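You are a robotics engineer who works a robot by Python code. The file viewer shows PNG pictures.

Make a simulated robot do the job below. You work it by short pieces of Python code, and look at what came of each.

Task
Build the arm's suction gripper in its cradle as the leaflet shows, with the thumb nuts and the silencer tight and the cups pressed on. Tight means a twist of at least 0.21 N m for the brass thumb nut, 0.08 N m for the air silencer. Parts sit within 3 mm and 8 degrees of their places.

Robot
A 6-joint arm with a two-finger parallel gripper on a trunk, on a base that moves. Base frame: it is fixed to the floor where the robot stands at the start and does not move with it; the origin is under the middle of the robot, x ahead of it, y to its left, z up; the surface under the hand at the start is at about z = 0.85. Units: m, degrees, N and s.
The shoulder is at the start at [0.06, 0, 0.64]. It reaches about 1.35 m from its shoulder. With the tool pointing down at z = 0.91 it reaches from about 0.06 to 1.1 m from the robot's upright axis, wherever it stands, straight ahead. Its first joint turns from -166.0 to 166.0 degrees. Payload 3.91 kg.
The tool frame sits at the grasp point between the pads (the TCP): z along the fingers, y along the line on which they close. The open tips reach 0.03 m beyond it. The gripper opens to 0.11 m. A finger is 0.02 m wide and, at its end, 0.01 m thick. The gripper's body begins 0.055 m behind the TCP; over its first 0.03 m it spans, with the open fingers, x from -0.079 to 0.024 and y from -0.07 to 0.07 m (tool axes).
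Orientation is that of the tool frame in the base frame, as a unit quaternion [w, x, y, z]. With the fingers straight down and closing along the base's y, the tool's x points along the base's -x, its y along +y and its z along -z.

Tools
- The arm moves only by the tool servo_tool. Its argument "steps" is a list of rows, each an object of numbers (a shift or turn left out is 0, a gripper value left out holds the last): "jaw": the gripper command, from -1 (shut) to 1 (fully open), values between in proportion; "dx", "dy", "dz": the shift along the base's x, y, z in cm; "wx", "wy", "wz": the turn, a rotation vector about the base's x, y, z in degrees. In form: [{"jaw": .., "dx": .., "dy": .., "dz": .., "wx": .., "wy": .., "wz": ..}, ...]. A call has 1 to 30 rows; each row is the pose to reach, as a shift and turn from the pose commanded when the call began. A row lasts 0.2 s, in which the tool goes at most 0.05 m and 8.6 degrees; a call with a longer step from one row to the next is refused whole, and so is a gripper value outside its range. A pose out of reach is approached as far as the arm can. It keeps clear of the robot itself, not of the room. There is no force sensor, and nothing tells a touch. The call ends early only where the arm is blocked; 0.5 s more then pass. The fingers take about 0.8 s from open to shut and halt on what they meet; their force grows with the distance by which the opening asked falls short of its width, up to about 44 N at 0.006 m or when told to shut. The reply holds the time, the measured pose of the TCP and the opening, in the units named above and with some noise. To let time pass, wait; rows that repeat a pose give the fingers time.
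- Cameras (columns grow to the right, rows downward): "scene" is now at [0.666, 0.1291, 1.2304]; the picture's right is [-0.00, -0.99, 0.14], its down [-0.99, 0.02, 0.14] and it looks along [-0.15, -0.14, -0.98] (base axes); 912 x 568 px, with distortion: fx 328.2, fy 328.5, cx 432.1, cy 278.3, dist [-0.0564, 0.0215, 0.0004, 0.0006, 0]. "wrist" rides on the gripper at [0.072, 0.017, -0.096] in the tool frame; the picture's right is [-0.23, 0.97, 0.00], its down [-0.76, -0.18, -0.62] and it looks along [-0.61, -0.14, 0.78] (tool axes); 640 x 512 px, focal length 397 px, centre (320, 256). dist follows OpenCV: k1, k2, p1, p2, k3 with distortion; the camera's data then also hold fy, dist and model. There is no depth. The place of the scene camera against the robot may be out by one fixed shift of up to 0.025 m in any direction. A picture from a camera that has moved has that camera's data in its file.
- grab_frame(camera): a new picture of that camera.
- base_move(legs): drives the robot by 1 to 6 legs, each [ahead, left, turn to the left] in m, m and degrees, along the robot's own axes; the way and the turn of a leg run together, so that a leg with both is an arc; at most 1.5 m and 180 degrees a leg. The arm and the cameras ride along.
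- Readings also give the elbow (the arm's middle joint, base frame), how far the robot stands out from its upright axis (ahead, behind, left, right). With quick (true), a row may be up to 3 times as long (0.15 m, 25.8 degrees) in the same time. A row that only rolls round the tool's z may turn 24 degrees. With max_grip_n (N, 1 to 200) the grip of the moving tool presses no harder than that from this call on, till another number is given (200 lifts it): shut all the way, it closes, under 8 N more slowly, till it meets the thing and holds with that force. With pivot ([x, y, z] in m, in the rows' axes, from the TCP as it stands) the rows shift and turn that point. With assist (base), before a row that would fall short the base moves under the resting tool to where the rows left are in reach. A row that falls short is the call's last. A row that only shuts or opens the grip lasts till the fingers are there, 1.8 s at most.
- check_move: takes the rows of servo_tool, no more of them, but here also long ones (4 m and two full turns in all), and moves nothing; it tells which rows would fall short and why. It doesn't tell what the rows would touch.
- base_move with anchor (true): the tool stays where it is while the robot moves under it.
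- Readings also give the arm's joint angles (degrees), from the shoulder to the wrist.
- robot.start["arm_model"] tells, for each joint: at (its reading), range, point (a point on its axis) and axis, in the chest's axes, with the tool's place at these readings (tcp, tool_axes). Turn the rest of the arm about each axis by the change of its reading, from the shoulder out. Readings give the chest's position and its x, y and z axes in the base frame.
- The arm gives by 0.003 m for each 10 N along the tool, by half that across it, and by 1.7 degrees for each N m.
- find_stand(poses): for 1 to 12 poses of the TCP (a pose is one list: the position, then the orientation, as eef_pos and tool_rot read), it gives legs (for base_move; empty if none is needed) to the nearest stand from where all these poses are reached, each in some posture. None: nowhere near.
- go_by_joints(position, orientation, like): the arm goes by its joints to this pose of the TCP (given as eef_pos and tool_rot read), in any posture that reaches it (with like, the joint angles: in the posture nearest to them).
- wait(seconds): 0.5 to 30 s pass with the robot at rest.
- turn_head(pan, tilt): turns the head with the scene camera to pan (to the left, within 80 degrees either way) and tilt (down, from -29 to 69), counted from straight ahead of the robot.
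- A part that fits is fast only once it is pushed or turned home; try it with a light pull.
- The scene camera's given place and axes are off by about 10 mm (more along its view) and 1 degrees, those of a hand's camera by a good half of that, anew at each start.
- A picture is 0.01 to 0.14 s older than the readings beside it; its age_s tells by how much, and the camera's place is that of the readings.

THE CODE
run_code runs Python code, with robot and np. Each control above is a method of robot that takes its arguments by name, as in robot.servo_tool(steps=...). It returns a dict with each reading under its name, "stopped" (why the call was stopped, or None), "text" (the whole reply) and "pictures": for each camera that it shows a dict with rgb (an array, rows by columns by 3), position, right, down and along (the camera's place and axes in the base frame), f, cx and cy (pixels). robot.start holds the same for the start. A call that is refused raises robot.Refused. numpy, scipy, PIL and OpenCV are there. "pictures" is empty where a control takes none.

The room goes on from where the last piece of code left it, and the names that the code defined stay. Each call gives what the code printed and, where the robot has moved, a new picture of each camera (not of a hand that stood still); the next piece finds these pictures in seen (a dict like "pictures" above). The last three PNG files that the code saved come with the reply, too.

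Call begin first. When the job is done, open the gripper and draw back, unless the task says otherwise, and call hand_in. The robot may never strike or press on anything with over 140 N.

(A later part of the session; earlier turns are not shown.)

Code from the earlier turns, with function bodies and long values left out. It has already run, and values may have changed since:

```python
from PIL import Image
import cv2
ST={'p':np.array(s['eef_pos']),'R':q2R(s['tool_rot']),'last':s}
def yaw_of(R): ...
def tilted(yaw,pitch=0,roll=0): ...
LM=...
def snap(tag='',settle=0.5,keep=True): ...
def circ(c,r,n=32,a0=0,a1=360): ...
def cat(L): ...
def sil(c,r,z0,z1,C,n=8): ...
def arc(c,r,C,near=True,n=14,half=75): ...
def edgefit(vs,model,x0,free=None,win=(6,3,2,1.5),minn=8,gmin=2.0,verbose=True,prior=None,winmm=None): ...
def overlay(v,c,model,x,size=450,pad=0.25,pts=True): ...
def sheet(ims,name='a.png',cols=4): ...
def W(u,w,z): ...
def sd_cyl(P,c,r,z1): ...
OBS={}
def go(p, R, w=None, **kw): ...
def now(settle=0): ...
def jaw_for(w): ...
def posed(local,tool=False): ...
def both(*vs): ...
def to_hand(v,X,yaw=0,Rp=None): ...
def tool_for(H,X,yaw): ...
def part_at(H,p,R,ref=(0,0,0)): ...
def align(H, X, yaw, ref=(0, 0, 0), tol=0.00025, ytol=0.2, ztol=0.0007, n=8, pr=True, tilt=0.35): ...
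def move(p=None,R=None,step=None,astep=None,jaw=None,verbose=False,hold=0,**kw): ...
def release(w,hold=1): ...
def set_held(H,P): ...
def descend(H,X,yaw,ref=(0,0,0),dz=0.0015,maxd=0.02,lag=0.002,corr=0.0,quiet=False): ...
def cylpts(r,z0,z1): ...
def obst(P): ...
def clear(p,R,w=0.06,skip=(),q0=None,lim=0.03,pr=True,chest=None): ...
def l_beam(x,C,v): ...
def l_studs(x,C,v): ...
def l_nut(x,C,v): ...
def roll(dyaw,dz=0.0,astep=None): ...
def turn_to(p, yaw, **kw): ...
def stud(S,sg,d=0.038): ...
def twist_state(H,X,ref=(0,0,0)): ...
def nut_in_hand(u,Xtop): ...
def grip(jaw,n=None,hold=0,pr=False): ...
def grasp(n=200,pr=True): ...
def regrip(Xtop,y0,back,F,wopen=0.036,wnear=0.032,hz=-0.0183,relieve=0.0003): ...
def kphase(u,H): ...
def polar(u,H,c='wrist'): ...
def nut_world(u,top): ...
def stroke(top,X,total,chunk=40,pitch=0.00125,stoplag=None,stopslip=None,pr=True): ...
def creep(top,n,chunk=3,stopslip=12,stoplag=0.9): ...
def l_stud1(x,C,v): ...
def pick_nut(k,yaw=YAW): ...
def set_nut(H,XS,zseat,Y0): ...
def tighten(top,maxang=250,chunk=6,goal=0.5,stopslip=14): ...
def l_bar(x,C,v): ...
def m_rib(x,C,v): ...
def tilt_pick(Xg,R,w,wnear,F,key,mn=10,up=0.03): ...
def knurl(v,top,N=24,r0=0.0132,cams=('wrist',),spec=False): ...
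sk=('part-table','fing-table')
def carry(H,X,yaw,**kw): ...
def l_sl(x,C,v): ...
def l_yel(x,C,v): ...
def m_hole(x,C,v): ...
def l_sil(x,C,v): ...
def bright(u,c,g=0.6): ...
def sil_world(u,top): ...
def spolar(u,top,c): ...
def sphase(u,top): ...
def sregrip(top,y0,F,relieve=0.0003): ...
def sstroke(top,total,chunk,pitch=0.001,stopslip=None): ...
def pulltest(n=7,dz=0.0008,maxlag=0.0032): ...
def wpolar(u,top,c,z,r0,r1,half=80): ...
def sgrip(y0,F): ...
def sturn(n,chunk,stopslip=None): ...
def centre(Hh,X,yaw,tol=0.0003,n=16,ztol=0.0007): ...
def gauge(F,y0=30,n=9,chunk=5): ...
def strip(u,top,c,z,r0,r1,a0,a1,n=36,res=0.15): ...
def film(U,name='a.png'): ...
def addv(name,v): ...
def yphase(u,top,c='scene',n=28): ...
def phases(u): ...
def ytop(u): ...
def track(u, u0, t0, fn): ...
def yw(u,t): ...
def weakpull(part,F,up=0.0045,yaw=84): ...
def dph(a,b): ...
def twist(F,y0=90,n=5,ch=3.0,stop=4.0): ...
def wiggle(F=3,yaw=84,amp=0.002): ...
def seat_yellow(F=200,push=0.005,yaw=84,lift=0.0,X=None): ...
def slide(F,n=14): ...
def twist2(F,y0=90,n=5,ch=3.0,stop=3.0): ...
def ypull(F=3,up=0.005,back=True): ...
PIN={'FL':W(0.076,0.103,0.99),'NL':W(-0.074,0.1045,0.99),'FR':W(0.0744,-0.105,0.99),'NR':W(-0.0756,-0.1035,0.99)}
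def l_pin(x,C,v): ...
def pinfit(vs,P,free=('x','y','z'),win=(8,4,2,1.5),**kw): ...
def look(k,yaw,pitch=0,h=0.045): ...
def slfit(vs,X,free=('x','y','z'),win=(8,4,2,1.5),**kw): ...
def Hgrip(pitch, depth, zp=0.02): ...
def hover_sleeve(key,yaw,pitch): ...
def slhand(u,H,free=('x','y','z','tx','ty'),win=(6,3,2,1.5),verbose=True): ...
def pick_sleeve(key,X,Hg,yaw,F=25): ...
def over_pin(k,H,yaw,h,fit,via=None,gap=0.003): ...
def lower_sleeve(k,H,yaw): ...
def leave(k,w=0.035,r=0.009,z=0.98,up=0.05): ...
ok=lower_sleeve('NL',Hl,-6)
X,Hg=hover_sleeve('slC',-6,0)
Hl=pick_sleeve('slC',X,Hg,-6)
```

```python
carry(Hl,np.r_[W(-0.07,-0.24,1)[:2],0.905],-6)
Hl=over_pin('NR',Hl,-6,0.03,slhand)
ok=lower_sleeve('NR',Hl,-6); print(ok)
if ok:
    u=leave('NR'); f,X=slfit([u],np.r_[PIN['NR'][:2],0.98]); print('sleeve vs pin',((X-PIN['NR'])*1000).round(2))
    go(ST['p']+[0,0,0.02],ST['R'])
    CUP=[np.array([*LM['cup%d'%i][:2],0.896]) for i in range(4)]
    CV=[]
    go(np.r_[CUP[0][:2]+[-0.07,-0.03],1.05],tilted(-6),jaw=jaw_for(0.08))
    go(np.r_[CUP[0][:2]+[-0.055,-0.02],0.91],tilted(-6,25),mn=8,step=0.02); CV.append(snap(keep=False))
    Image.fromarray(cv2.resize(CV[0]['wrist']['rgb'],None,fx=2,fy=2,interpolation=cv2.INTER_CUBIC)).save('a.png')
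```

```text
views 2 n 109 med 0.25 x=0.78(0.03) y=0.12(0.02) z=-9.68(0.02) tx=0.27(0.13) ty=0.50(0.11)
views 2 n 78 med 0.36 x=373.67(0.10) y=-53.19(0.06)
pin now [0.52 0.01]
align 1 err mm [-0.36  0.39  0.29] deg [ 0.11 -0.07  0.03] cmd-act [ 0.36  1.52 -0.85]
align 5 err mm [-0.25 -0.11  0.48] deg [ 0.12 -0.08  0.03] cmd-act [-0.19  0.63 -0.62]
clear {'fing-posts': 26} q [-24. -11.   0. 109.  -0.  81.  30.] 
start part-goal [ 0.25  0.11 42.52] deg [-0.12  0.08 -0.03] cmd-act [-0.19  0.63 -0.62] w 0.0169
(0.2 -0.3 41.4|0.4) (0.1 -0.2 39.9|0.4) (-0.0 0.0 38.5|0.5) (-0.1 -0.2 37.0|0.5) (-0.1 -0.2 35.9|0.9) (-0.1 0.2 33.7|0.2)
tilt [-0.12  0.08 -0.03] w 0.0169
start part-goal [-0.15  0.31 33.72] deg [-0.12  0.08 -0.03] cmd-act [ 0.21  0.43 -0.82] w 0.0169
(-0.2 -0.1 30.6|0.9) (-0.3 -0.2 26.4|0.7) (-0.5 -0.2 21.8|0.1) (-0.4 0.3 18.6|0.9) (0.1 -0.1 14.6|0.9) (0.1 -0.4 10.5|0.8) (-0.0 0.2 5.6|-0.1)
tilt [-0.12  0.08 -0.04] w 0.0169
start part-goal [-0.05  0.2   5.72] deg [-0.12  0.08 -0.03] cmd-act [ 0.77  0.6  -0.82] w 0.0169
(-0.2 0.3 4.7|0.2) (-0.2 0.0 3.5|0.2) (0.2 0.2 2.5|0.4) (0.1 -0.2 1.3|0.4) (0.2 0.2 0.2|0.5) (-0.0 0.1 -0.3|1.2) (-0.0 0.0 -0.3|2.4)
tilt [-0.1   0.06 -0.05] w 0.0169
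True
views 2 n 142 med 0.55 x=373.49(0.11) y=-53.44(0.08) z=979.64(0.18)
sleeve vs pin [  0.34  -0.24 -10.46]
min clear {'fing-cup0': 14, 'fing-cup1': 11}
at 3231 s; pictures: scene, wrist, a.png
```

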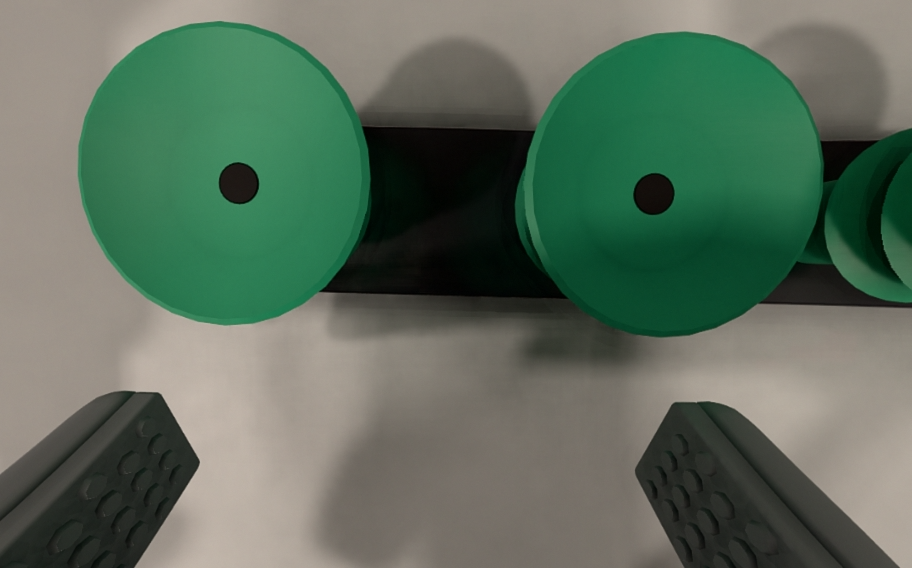

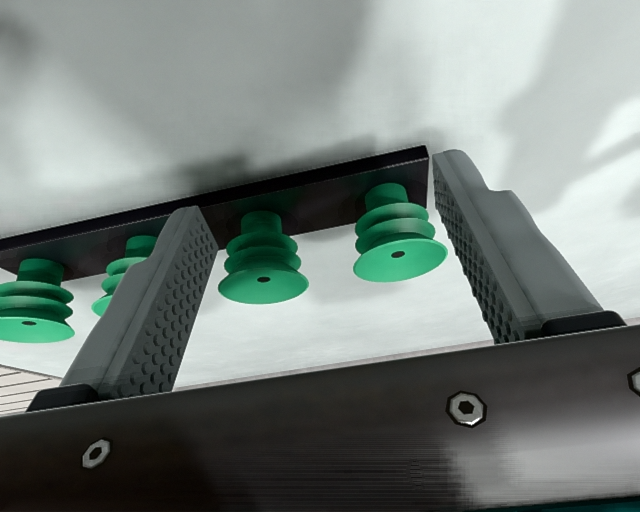

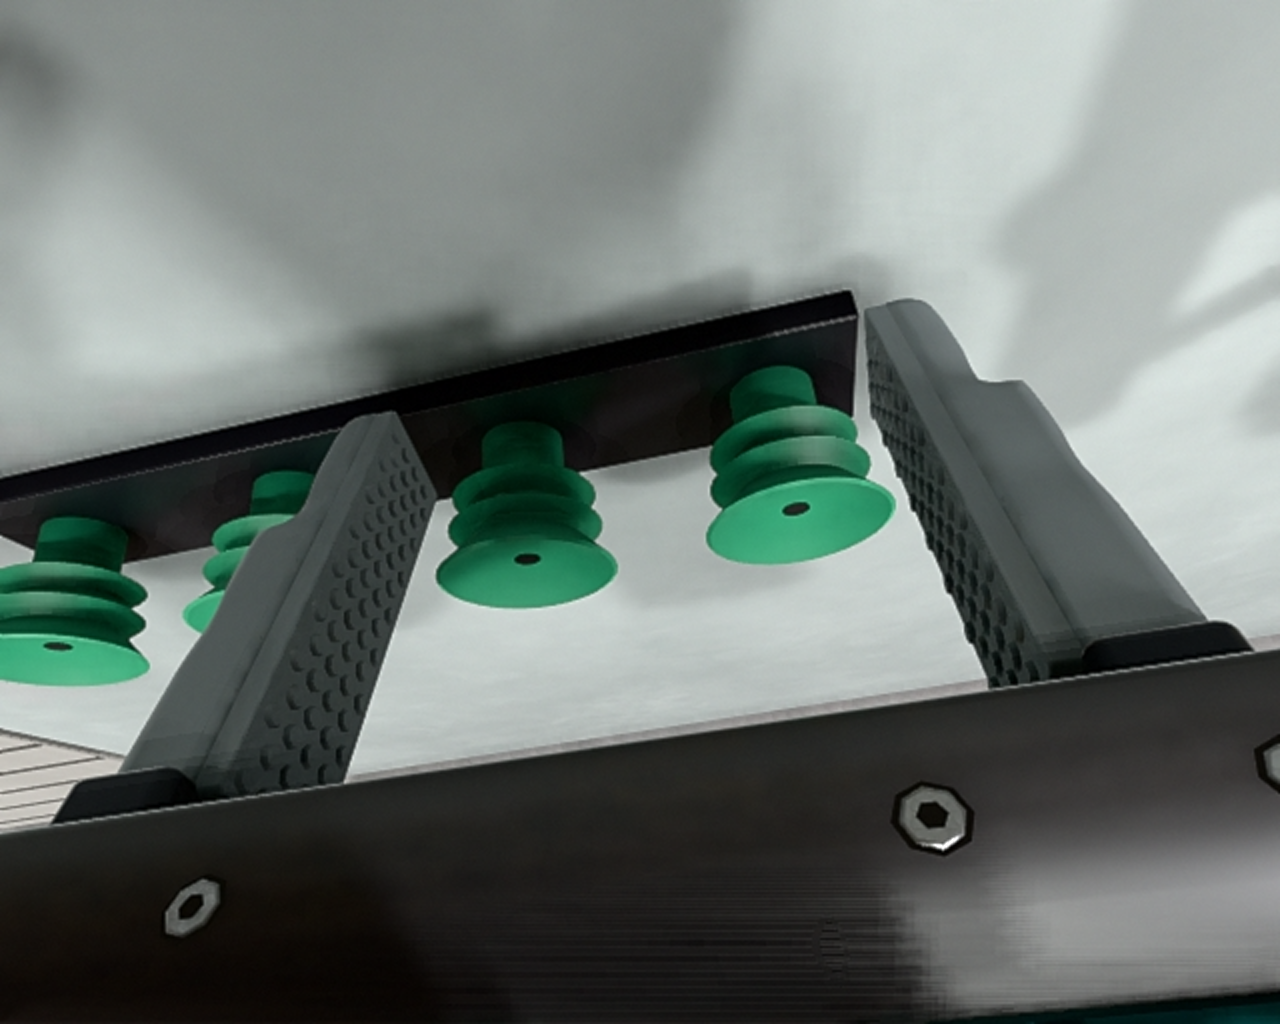

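```python
go(np.r_[CUP[0][:2]+[-0.055,-0.02],0.97],tilted(-6,10),mn=8)
go(np.r_[CUP[0][:2]+[0.0,-0.03],0.97],tilted(-6,0),mn=8); CV.append(snap(keep=False))
go(np.r_[CUP[0][:2]+[0.06,-0.035],0.97],tilted(-6,-15),mn=8); 
go(np.r_[CUP[0][:2]+[0.055,-0.035],0.905],tilted(-6,-20),mn=8,step=0.02); CV.append(snap(keep=False))
go(np.r_[CUP[0][:2]+[0.06,-0.035],0.97],tilted(-6,-15),mn=8)
go(np.r_[CUP[2][:2]+[0.0,-0.03],0.97],tilted(-6,0),mn=8); CV.append(snap(keep=False))
CP=dict(r=0.020,zd=-0.004,rd=0.003,r1=0.017,z1=-0.013,r2=0.016,z2=-0.022,rn=0.009,h=0.038)
def l_cup(x,C,v):
    g=lambda k:x.get(k,CP[k]); out=[circ([0,0,0],g('r'),40)]
    el=np.arctan2(C[2],np.hypot(C[0],C[1]))
    def vis(P):
        # hidden behind the mouth disc or a bellows disc?
        ok=np.ones(len(P),bool)
        for r_,z_ in ((CP['r'],0),(CP['r1'],CP['z1']),(CP['r2'],CP['z2'])):
            t=(z_-P[:,2])/(C[2]-P[:,2]); Q=P+(C-P)*t[:,None]; ok&=~((t>0.003)&(t<1)&(np.hypot(Q[:,0],Q[:,1])<r_+0.0007))
        return ok
    rest=[circ([0,0,g('z1')],g('r1'),32),circ([0,0,g('z2')],g('r2'),32),sil([0,0],g('rn'),-g('h')+0.001,-g('h')+0.009,C,5),arc([0,0,-g('h')],g('rn'),C,True,10,60)]
    o=out+[circ([0,0,g('zd')],g('rd'),14)]+rest
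    P=np.vstack([a[0] for a in o]); T=np.vstack([a[1] for a in o]); ok=np.r_[np.ones(40,bool),np.full(14,el>0.5),vis(P[54:])]
    return P,T,ok
mcw=posed(l_cup,False); mch=posed(l_cup,True)
x0=dict(x=CUP[0][0],y=CUP[0][1],z=0.893,yaw=0,**CP)
sheet([overlay(v,c,mcw,x0,size=450) for v,c in both(*CV[:3])],cols=3)
Image.fromarray(cv2.resize(CV[2]['scene']['rgb'][::-1,::-1],None,fx=2,fy=2,interpolation=cv2.INTER_CUBIC)).save('b.png')
```

```text
at 3240 s; pictures: scene, wrist, a.png, b.png
```

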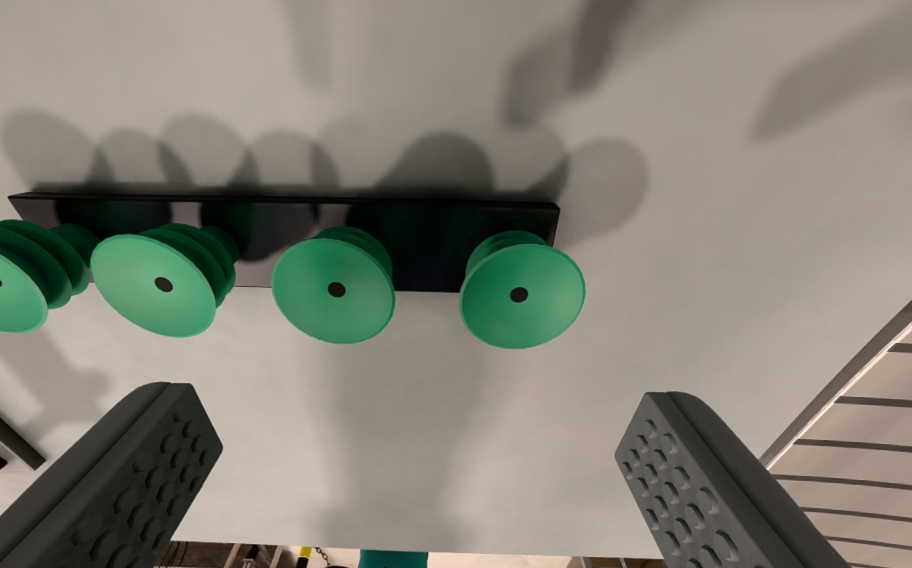

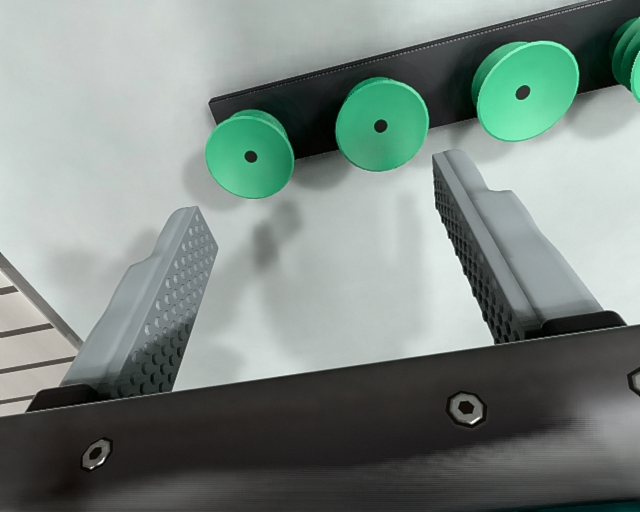

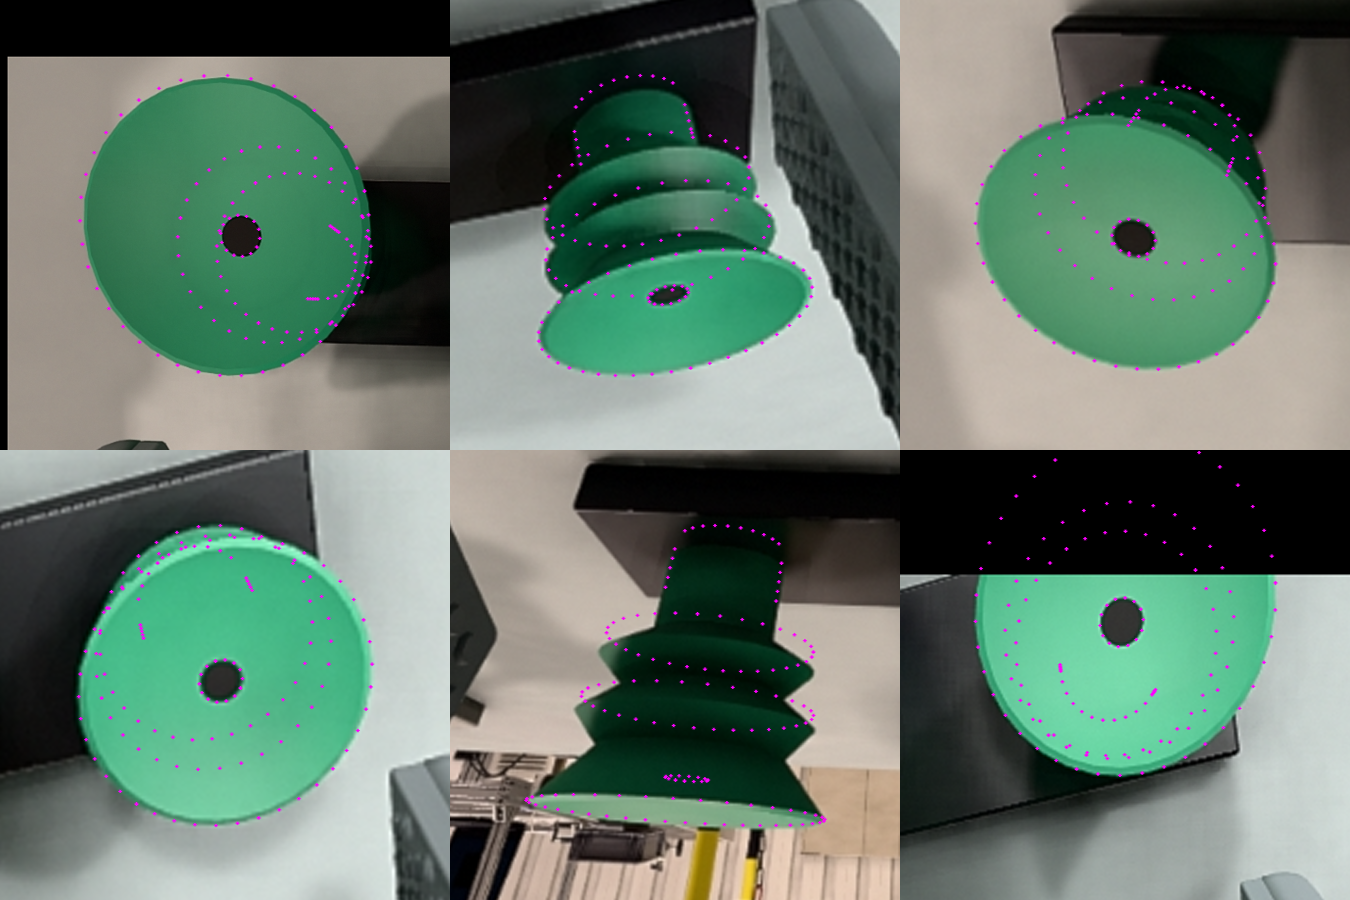

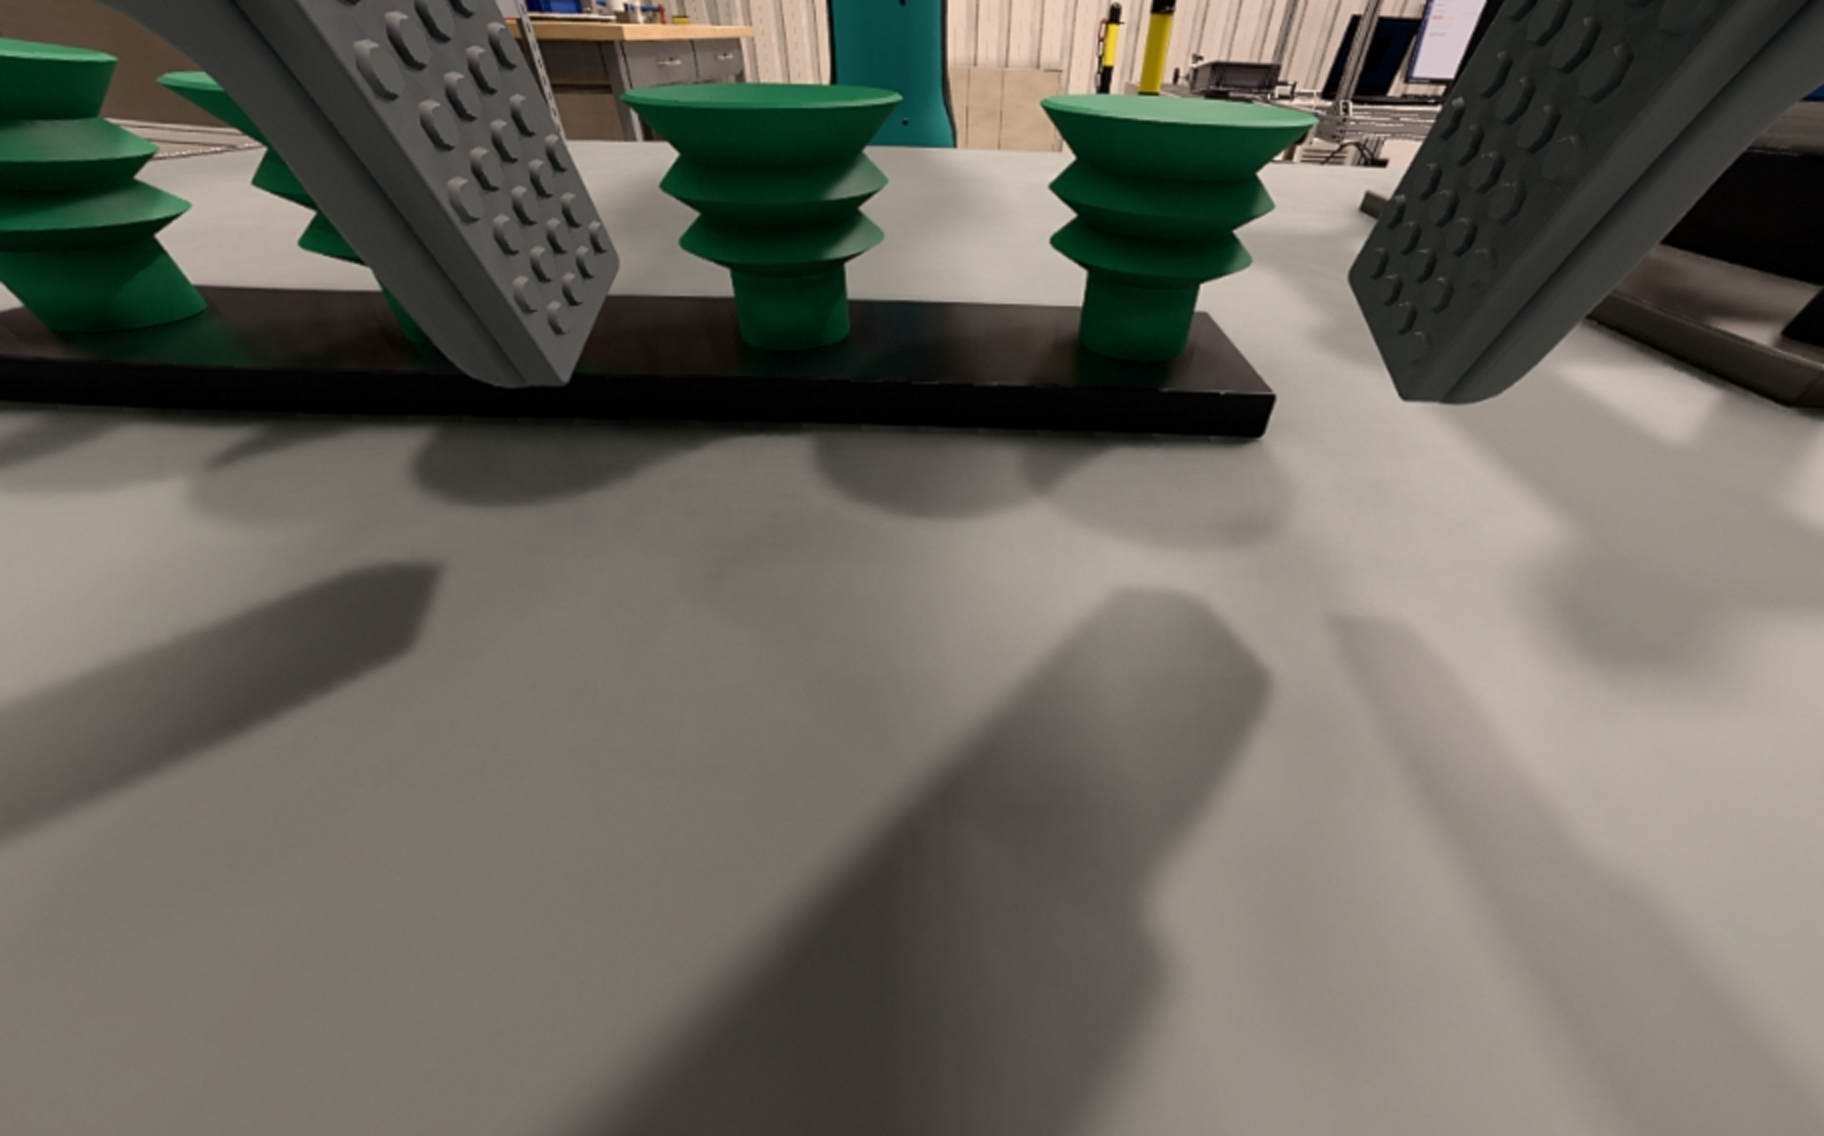

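```python
CP.update(z1=-0.011,z2=-0.019,h=0.035,r=0.0198)
res=[]
for i in (0,1):
    x0=dict(x=CUP[i][0],y=CUP[i][1],z=0.893,yaw=0,**CP)
    f=edgefit(both(*CV),mcw,x0,free=['x','y','z']+list(CP),win=(6,4,2,1.5)); res.append(f)
for k in CP: CP[k]=float((res[0][k]+res[1][k])/2)
print(CP)
for i in range(4):
    f=edgefit(both(*CV),mcw,dict(x=CUP[i][0],y=CUP[i][1],z=0.893,yaw=0,tx=0,ty=0),free=['x','y','z','tx','ty'],win=(6,4,2,1.5)); CUP[i]=np.array([f['x'],f['y'],f['z']])
    if i==1: sheet([overlay(v,c,mcw,f,size=450) for v,c in both(*CV[:3])],cols=3)
```

```text
views 8 n 530 med 0.25 x=520.96(0.01) y=-217.39(0.02) z=892.77(0.02) r=19.90(0.01) zd=-3.84(0.06) rd=2.94(0.03) r1=17.32(0.04) z1=-10.94(0.06) r2=16.42(0.04) z2=-18.88(0.05) rn=9.40(0.04) h=34.50(0.08)
views 8 n 647 med 0.25 x=514.35(0.01) y=-276.98(0.01) z=892.85(0.02) r=19.93(0.01) zd=-3.88(0.05) rd=2.94(0.02) r1=17.39(0.04) z1=-10.93(0.05) r2=16.51(0.03) z2=-18.87(0.06) rn=9.58(0.06) h=34.41(0.07)
{'r': 0.019912236015782528, 'zd': -0.0038605573894926353, 'rd': 0.002941105791871066, 'r1': 0.017356249118940723, 'z1': -0.010934868594852824, 'r2': 0.016463144384565115, 'z2': -0.018876569412277625, 'rn': 0.009491100664950658, 'h': 0.0344545942577907}
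views 8 n 519 med 0.24 x=520.95(0.01) y=-217.39(0.02) z=892.79(0.02) tx=0.09(0.07) ty=-0.17(0.07)
views 8 n 635 med 0.26 x=514.34(0.02) y=-276.98(0.02) z=892.84(0.02) tx=0.00(0.07) ty=-0.04(0.08)
views 8 n 415 med 0.18 x=507.70(0.01) y=-336.59(0.02) z=892.74(0.02) tx=0.15(0.06) ty=-0.00(0.06)
views 6 n 404 med 0.21 x=501.09(0.02) y=-396.17(0.03) z=892.88(0.02) tx=-0.09(0.08) ty=-0.07(0.07)
at 3240 s; pictures: a.png
```

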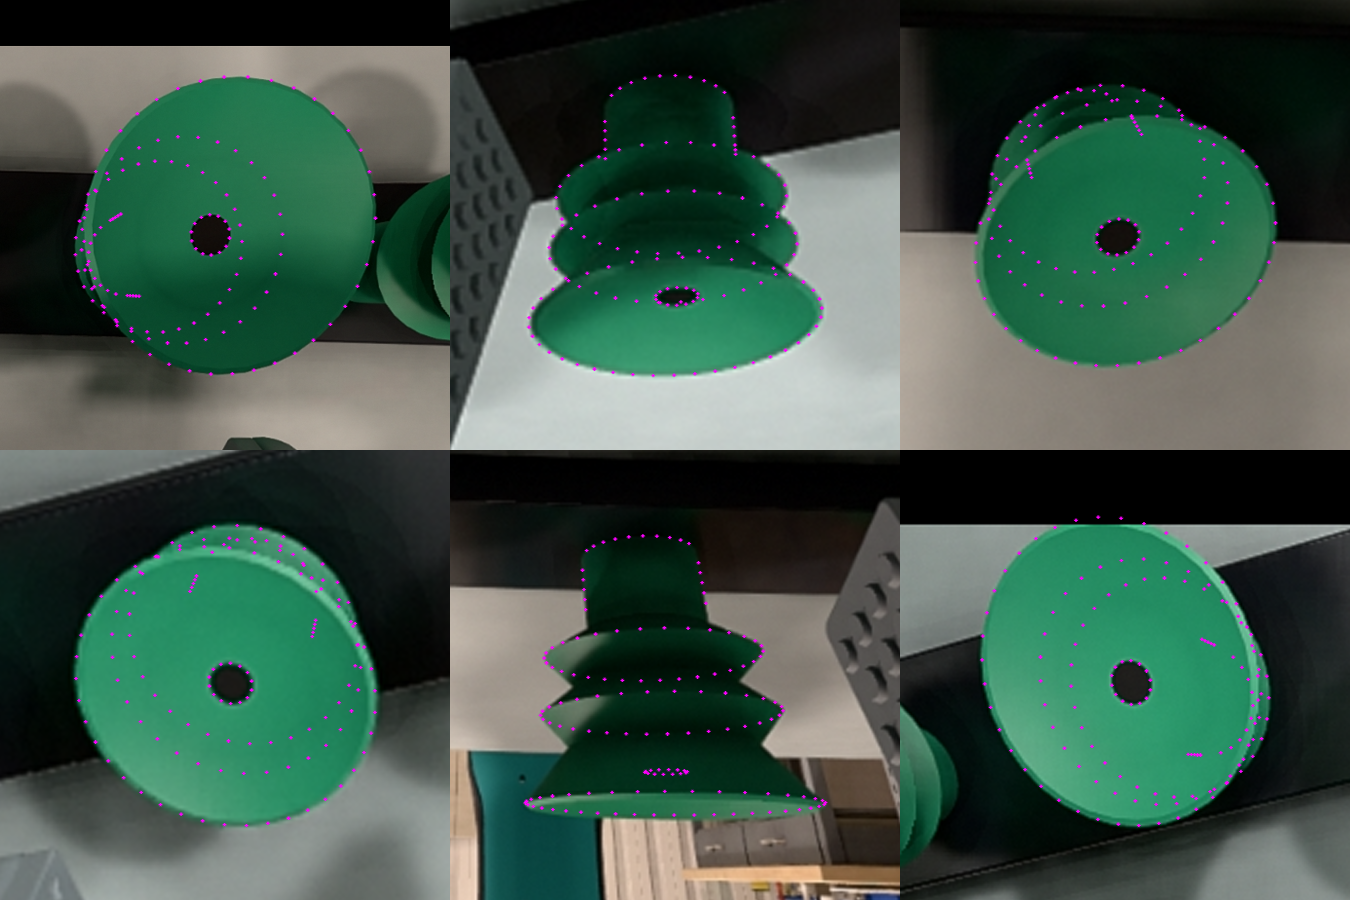

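```python
CP['h']=0.0348
for i in range(4): OBS['cup%d'%i]=(lambda c:(lambda P:sd_cyl(P,np.r_[c[:2],0],0.02,0.893)))(CUP[i].copy())
def cuphand(u,H,free=('x','y','z','tx','ty'),win=(6,3,2,1.5),verbose=True):
    f=edgefit(both(u),mch,{k:float(H[k]) for k in ('x','y','z','tx','ty','yaw')},free=list(free),win=win,prior=dict(tx=0.5,ty=0.5),verbose=verbose); return {k:f[k] for k in ('x','y','z','tx','ty','yaw')}
def cupworld(vs,X,win=(6,3,2,1.5),verbose=True):
    f=edgefit(both(*vs),mcw,dict(x=X[0],y=X[1],z=X[2],yaw=0,tx=0,ty=0),free=['x','y','z','tx','ty'],win=win,verbose=verbose); return f,np.array([f['x'],f['y'],f['z']])
def pick_cup(i,yaw,pitch=0,F=30,zp=0.014):
    key='cup%d'%i; X=CUP[i]; Hg=Hgrip(pitch,0.0,zp); p,R=tool_for(Hg,X,yaw); s_=('fing-'+key,'fing-table')
    clear(p,R,0.056,skip=s_)
    if abs((yaw_of(ST['R'])-yaw+180)%360-180)>100: turn_to(np.r_[p[:2],1.08],yaw)
    go(np.r_[p[:2],max(1.0,ST['p'][2])],R,jaw=jaw_for(0.056),mn=10)
    go(p+[0,0,0.028],R,mn=6,step=0.02); align(Hg,X+[0,0,0.028],yaw,tol=0.0005,ytol=3,n=3,ztol=0.002,tilt=0.4)
    u=snap(keep=False); f,X=cupworld([u],X); print('cup moved',((X-CUP[i])*1000).round(2))
    go(ST['p']-[0,0,0.028],ST['R'],step=0.007,skip=s_,mn=5); align(Hg,X,yaw,tol=0.0003,ytol=3,n=6,ztol=0.001,tilt=0.3)
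    grip(jaw_for(0.046)); grasp(F); OBS.pop(key,None)
    u=snap(keep=False); H=to_hand(u,X,yaw); print('expected',{k:round(float(v)*(1000 if k in 'xyz' else 1),2) for k,v in H.items()}); H=cuphand(u,H)
    c0=ST['p']-u['p']; out=[]
    for d in (0.001,0.001,0.001,0.001,0.002,0.003,0.003,0.004,0.004):
        move(ST['p']+[0,0,d]); a,_=now(0.5); l=(ST['p']-a-c0)[2]; out.append('%.1f|%.1f'%((a-u['p'])[2]*1000,l*1000))
        if l>0.005: print('held back'); break
    print(' '.join(out))
    u=snap(keep=False); H=cuphand(u,H); set_held(H,np.vstack([cylpts(0.02,-0.02,0),cylpts(0.0095,-0.035,-0.02)]))
    sheet([overlay(u,c,mch,H,size=500) for c in ('scene','wrist')]); return H
for y in (-96,84,-66): 
    p,R=tool_for(Hgrip(0,0,0.014),CUP[0],y); print(y,end=' '); clear(p,R,0.056,skip=('fing-cup0','fing-table'))
go(ST['p']+[0,0,0.06],ST['R'])
Hc=pick_cup(0,-96)
```

```text
-96 clear {} q [ -3.   1.   0. 106.  -0.  73.  99.] 
84 clear {'body-asm': 28} q [ -3.   1.   0. 106.  -0.  73. -81.] 
-66 clear {'fing-cup1': 20} q [ -3.   1.   0. 106.  -0.  73.  69.] 
clear {} q [ -3.   1.   0. 106.  -0.  73.  99.] 
min clear {'fing-cup0': 14}
align 0 err mm [ 0.31  0.18 -1.09] deg [-0.02  0.37  0.08] cmd-act [ 0.4   0.18 -1.08]
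views 2 n 150 med 0.19 x=521.10(0.02) y=-217.20(0.02) z=892.95(0.03) tx=-0.04(0.10) ty=-0.25(0.14)
cup moved [0.14 0.19 0.16]
align 4 err mm [-0.37 -0.15 -0.11] deg [-0.07 -0.19  0.08] cmd-act [-0.43  0.47 -0.91]
holding 0.0382
expected {'x': 0.02, 'y': 0.24, 'z': -13.86, 'tx': 0.25, 'ty': 0.02, 'yaw': 0.1}
views 2 n 149 med 0.23 x=0.51(0.02) y=0.24(0.03) z=-13.89(0.02) tx=0.23(0.07) ty=0.45(0.06)
0.8|0.2 1.6|0.4 2.9|0.1 3.7|0.3 5.5|0.5 8.3|0.7 12.0|-0.0 15.8|0.2 20.0|-0.0
views 2 n 150 med 0.2 x=0.49(0.02) y=0.24(0.02) z=-13.91(0.02) tx=0.13(0.06) ty=0.58(0.05)
at 3265 s; pictures: scene, wrist, a.png
```

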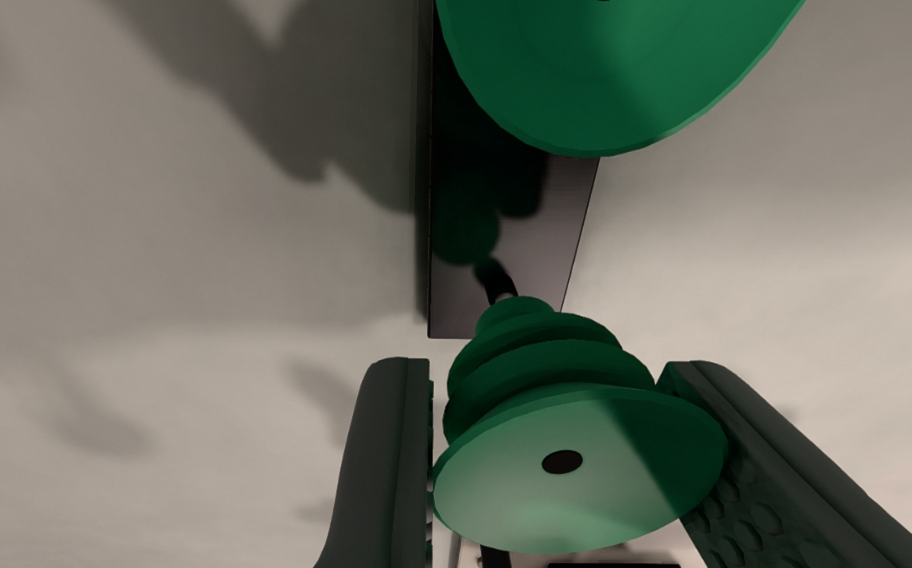

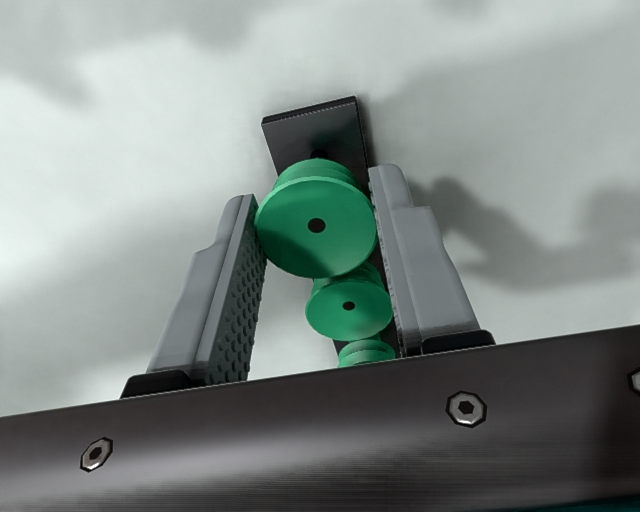

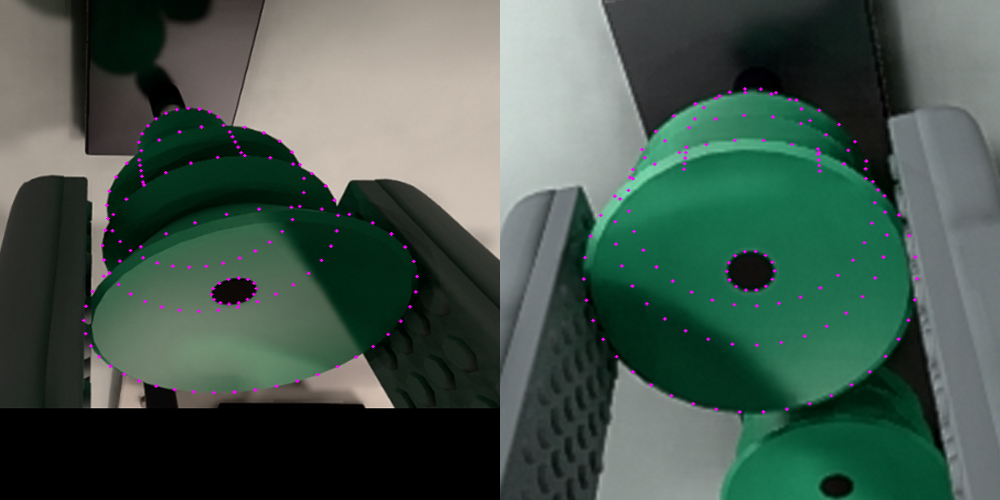

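```python
def l_pin2(x,C,v): return cat([sil([0,0],0.00495,-0.008,-0.002,C,5),circ([0,0,0],0.0037,20)])
mp2=posed(l_pin2,False)
def over_pin_c(k,H,yaw,via=None):
    h=0.035; a,Ra=now(); Q,Rp=part_at(H,a,Ra); zt=0.990+h+0.03
    carry(H,np.r_[Q[:2],zt],Rp.as_euler('xyz',degrees=True)[2])
    for vv in (via or []): carry(H,np.r_[vv[0][:2],zt+0.01],vv[1])
    carry(H,np.r_[PIN[k][:2],zt],yaw); u=snap(keep=False); H=cuphand(u,H)
    f=edgefit(both(u),mp2,dict(x=PIN[k][0],y=PIN[k][1],z=0.9901,yaw=0),free=['x','y'],win=(4,2,1.5)); print('pin now',((np.array([f['x'],f['y']])-PIN[k][:2])*1000).round(2))
    ims=[overlay(u,c,mp2,f,size=400,pad=0.8) for c in ('scene','wrist')]
    Xt=np.r_[PIN[k][:2],0.990+h+0.003]
    carry(H,Xt+[0,0,0.006],yaw,skip=sk+('part-asm','fing-asm'))
    align(H,Xt+[0,0,0.004],yaw,ref=(0,0,-h),tol=0.0005,ytol=3,n=3,ztol=0.002,tilt=0.5)
    align(H,Xt,yaw,ref=(0,0,-h),tol=0.00022,ytol=3,n=8,ztol=0.001,tilt=0.4)
    sheet(ims); return H
Hc=over_pin_c('FR',Hc,-96)
```

```text
views 2 n 149 med 0.23 x=0.49(0.02) y=0.24(0.03) z=-13.86(0.02) tx=0.16(0.09) ty=0.29(0.07)
views 2 n 61 med 0.61 x=521.60(0.13) y=-73.21(0.15)
pin now [-0.26 -0.46]
align 1 err mm [ 0.4   0.04 -0.45] deg [-0.17 -0.23  0.01] cmd-act [ 0.84  0.98 -1.43]
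align 8 err mm [-0.49 -0.25  0.15] deg [-0.16 -0.23  0.01] cmd-act [ 0.35  0.68 -0.79]
at 3283 s; pictures: scene, wrist, a.png
```

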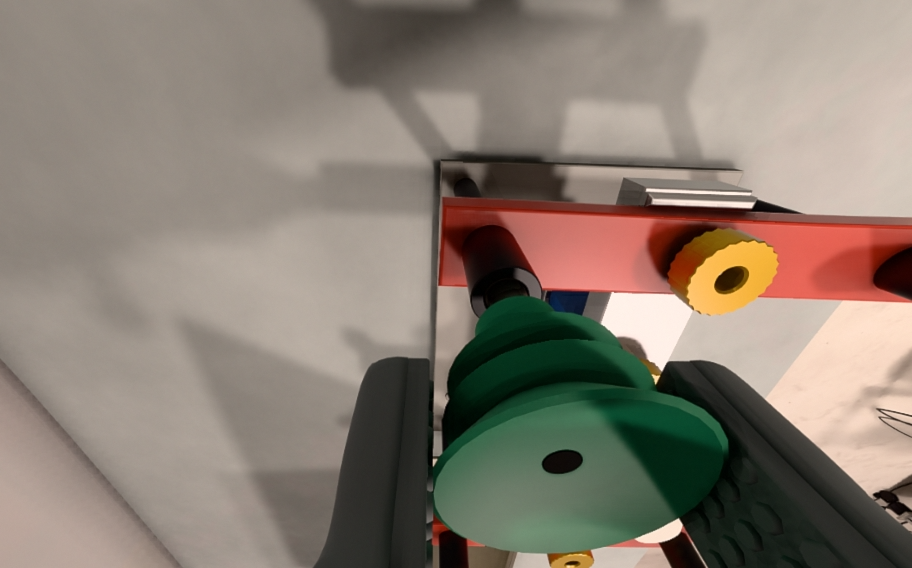

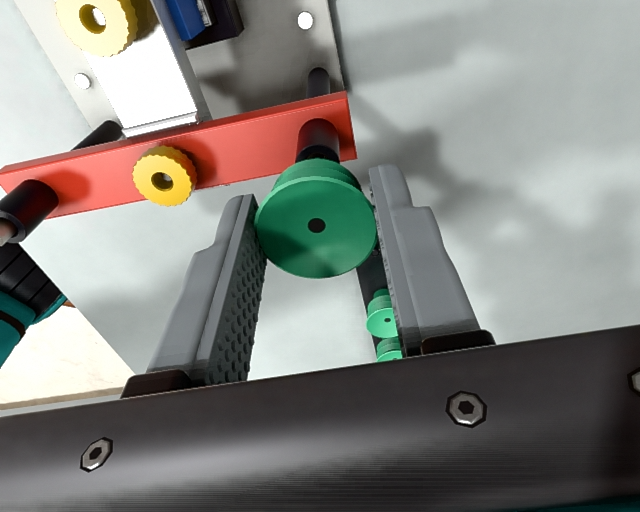

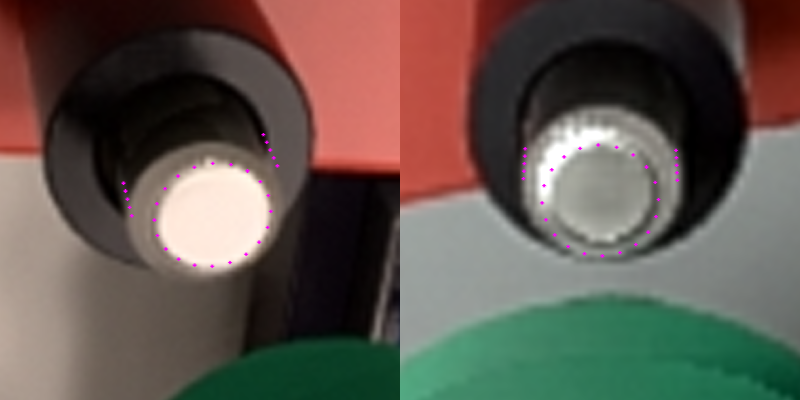

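```python
def Xcup(k): return np.r_[PIN[k][:2],0.9798+0.035]
e,l=descend(Hc,Xcup('FR'),-96,ref=(0,0,-0.035),dz=0.001,maxd=0.018,lag=0.0018,corr=0.5)
u=snap(keep=False); H2=cuphand(u,Hc)
```

```text
start part-goal [ 0.49  0.25 13.05] deg [ 0.16  0.23 -0.01] cmd-act [ 0.35  0.68 -0.79] w 0.0382
(0.5 0.0 12.7|0.7) (-0.6 -0.2 11.3|0.3) (-0.6 0.7 10.0|-0.0) (0.1 -0.1 9.2|0.1) (-0.0 -0.2 8.3|0.2) (-0.1 -0.1 8.0|1.0) (-0.1 -0.2 6.1|0.0) (-0.2 -0.3 4.9|-0.2) (-0.2 -0.3 4.8|0.7) (-0.3 -0.4 3.6|0.5) (0.1 -0.0 2.3|0.3) (0.1 -0.2 1.0|-0.1) (0.1 -0.2 1.0|0.9) (-0.0 -0.1 0.4|1.3) (0.1 -0.1 0.4|2.3)
tilt [ 0.21  0.39 -0.02] w 0.0382
views 2 n 150 med 0.24 x=0.49(0.02) y=0.18(0.03) z=-13.85(0.02) tx=0.36(0.08) ty=0.54(0.08)
at 3298 s; pictures: scene, wrist
```

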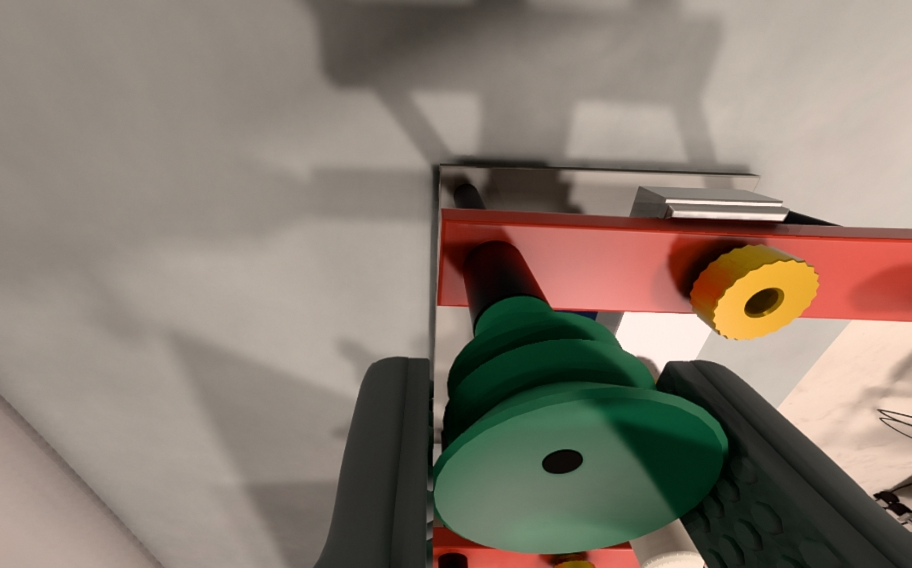

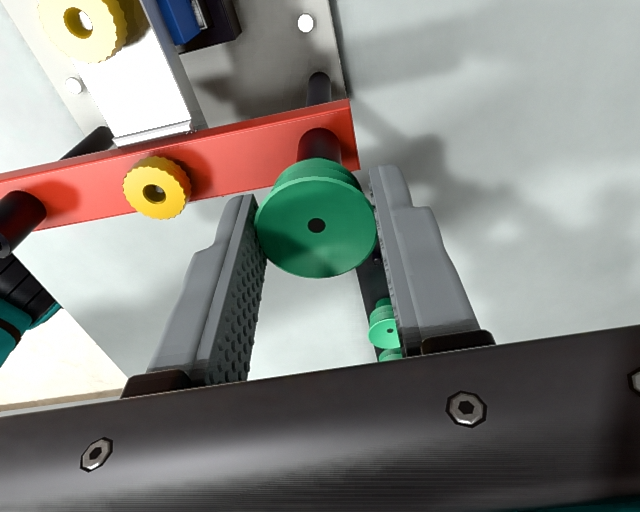

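```python
def press_cup(k,H,yaw,maxlag=0.0085,free=-0.0012):
    Xs=Xcup(k); grasp(200,False); out=[]
    for i in range(14):
        a,Ra=now(); lag=(a-ST['p'])[2]+free
        if lag>maxlag-0.0004: break
        move(ST['p']-[0,0,min(0.0012,maxlag-lag)]); u=snap(keep=False); H2=cuphand(u,H,verbose=False); Q,Rp=part_at(H2,u['p'],u['R'])
        out.append('%.2f|%.1f(slip %.2f ty %.1f)'%((Q-Xs)[2]*1000,((u['p']-ST['p'])[2]+free)*1000,(H2['z']-H['z'])*1000,H2['ty']-H['ty']))
        if abs(H2['ty']-H['ty'])>4 or abs(H2['z']-H['z'])>0.003: break
    print('press',' '.join(out)); now(0.5)
    a,_=now(); move(np.r_[ST['p'][:2],a[2]+free],step=0.003); now(0.5)
    u0=snap(keep=False); H2=cuphand(u0,H,verbose=False); z0=part_at(H2,u0['p'],u0['R'])[0][2]; c0=ST['p'].copy(); out=[]
    for d in (0.001,0.0018,0.0025):
        move(c0+[0,0,d]); a,_=now(0.5); out.append('%.1f:%.2f'%(d*1000,(a-u0['p'])[2]*1000))
        if (a-u0['p'])[2]>0.0008: break
    held=(a-u0['p'])[2]<0.0003
    print('rest z %.2f'%((z0-Xs[2])*1000),'pull',' '.join(out),'HELD' if held else 'LOOSE'); move(c0-[0,0,0.0015],step=0.002); now(0.5)
    return held
held=press_cup('FR',Hc,-96)
```

```text
press 0.44|3.1(slip 0.07 ty 0.0) 0.46|4.3(slip 0.07 ty 0.0) 0.41|5.5(slip 0.07 ty 0.0) 0.37|6.6(slip 0.08 ty -0.0) 0.39|7.9(slip 0.07 ty -0.0) 0.36|8.5(slip 0.08 ty -0.0)
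rest z 0.53 pull 1.0:0.08 1.8:0.16 2.5:0.19 HELD
at 3311 s; pictures: scene, wrist
```

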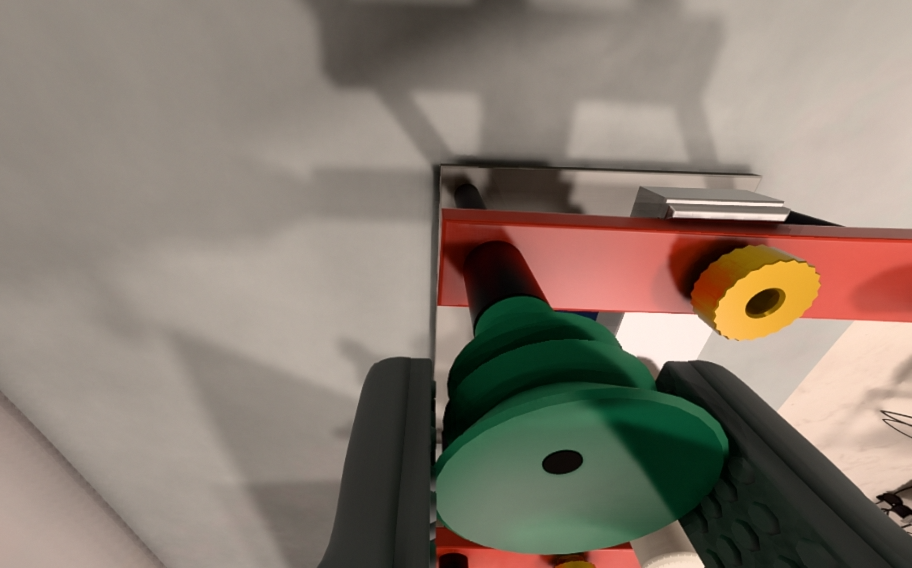

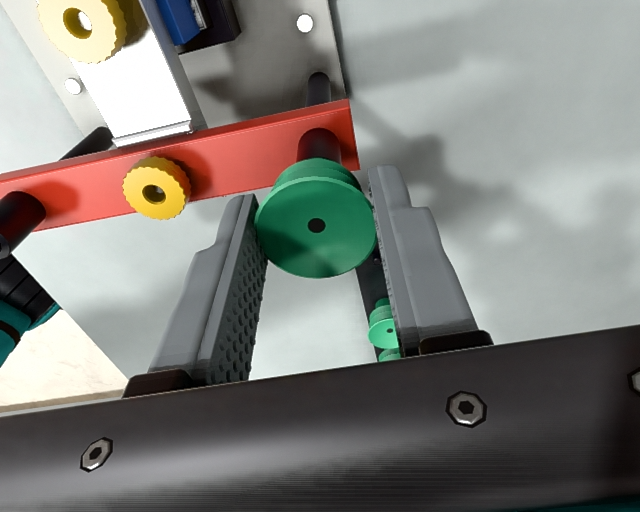

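```python
u=leave('FR',w=0.056,r=0.02,z=1.016,up=0.035); f,X=cupworld([u],Xcup('FR')); print('cup vs place',((X-Xcup('FR'))*1000).round(2))
go(ST['p']+[0,0,0.02],ST['R'])
Xs=np.r_[PIN['NR'][:2],0.9797]; Hg=Hgrip(0,0.010); p,R=tool_for(Hg,Xs,-96)
go(np.r_[p[:2],1.075],R,jaw=jaw_for(0.035)); go(p+[0,0,0.035],R,step=0.02); u=snap(keep=False); f,Xs=slfit([u],Xs)
p,R=tool_for(Hg,Xs,-96); go(p,R,step=0.01,skip=('fing-asm',)); align(Hg,Xs,-96,tol=0.0003,ytol=3,n=6,ztol=0.001)
grip(jaw_for(0.024)); grasp(20); u0=snap(keep=False); c0=ST['p'].copy(); out=[]
for d in (0.001,0.0018,0.0025):
    move(c0+[0,0,d]); a,_=now(0.5); out.append('%.1f:%.2f'%(d*1000,(a-u0['p'])[2]*1000))
print('sleeve pull',out)
move(c0-[0,0,0.001],step=0.001); a,_=now(0.5); print('back %.2f'%((a-u0['p'])[2]*1000)); release(0.035); move(ST['p']+[0,0,0.045],step=0.012)
u=snap(keep=False); f,X=slfit([u],Xs); print(((X-PIN['NR'])*1000).round(2))
```

```text
views 2 n 147 med 0.2 x=521.88(0.02) y=-72.84(0.02) z=1015.32(0.03) tx=0.17(0.11) ty=0.05(0.16)
cup vs place [ 0.02 -0.09  0.52]
min clear {'fing-asm': 13}
views 2 n 145 med 0.52 x=373.46(0.07) y=-53.30(0.09) z=979.83(0.15)
align 3 err mm [0.33 0.15 0.21] deg [-0.13 -0.03  0.22] cmd-act [ 0.74  1.33 -1.13]
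holding 0.0169
sleeve pull ['1.0:0.69', '1.8:1.30', '2.5:2.19']
back -0.70
views 2 n 143 med 0.49 x=372.83(0.08) y=-53.40(0.08) z=979.77(0.14)
[ -0.32  -0.2  -10.33]
at 3332 s; pictures: scene, wrist
```

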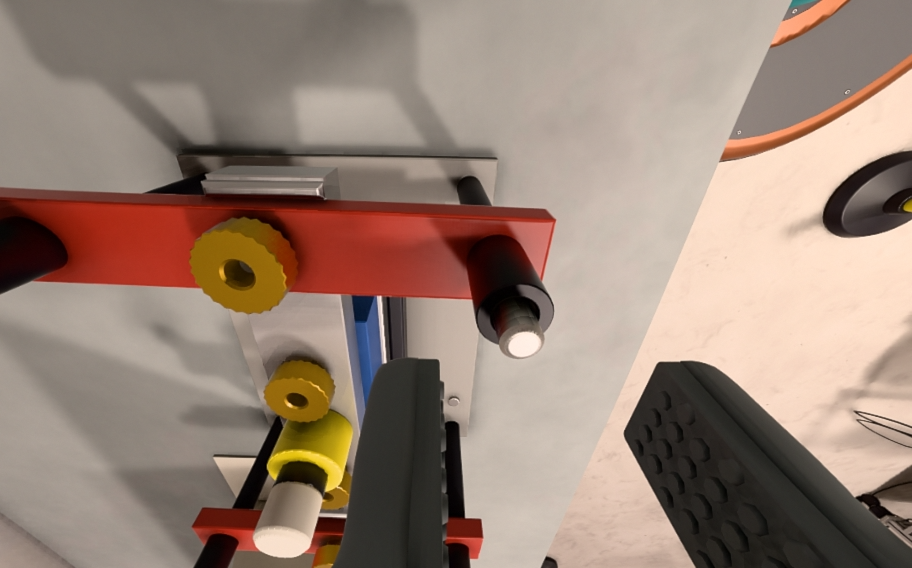

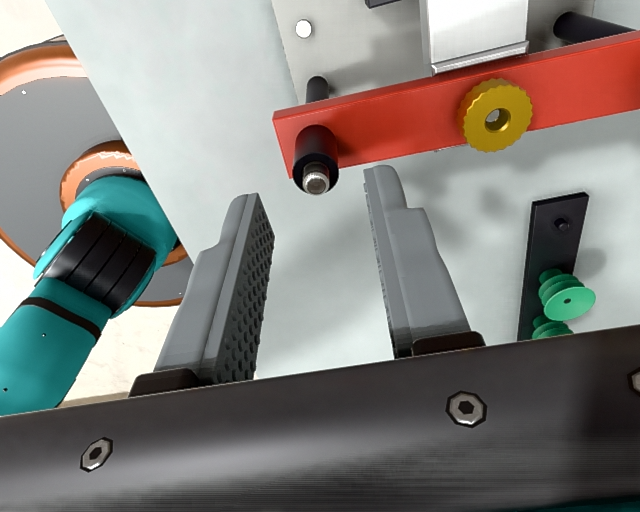

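```python
go(ST['p']+[0,0,0.04],ST['R'])
p,R=tool_for(Hgrip(-20,0,0.014),Xcup('FL'),-96); clear(p,R,0.056,skip=('fing-asm',),lim=0.05)
go([0.42,-0.3,1.06],tilted(-96))
Hc=pick_cup(3,-96,pitch=-20)
```

```text
clear {'body-leaflet': 35, 'body-asm': 46} q [-27.   9.   0.  86.  17.  75. 120.] 
clear {} q [ 21.   2.   0. 106.  20.  78.  69.] 
min clear {'fing-cup3': 12}
align 1 err mm [ 0.23 -0.21  0.17] deg [0.09 0.33 0.26] cmd-act [ 0.75  0.62 -1.02]
views 2 n 149 med 0.18 x=501.19(0.02) y=-396.10(0.02) z=892.95(0.02) tx=0.16(0.06) ty=-0.05(0.09)
cup moved [0.1  0.07 0.06]
align 1 err mm [-0.04 -0.14 -0.2 ] deg [-0.01 -0.22  0.25] cmd-act [ 1.36  0.78 -0.81]
holding 0.0383
expected {'x': 0.28, 'y': -0.7, 'z': -14.11, 'tx': 0.36, 'ty': -19.62, 'yaw': 0.26}
views 2 n 151 med 0.29 x=-0.16(0.03) y=0.30(0.03) z=-13.49(0.03) tx=-0.10(0.07) ty=-19.20(0.09)
0.7|0.3 1.5|0.5 2.2|0.8 3.9|0.1 5.6|0.4 9.1|-0.1 11.6|0.4 15.3|0.7 20.1|-0.1
views 2 n 154 med 0.27 x=-0.27(0.03) y=0.32(0.03) z=-13.39(0.02) tx=0.05(0.06) ty=-19.46(0.06)
at 3357 s; pictures: scene, wrist, a.png
```

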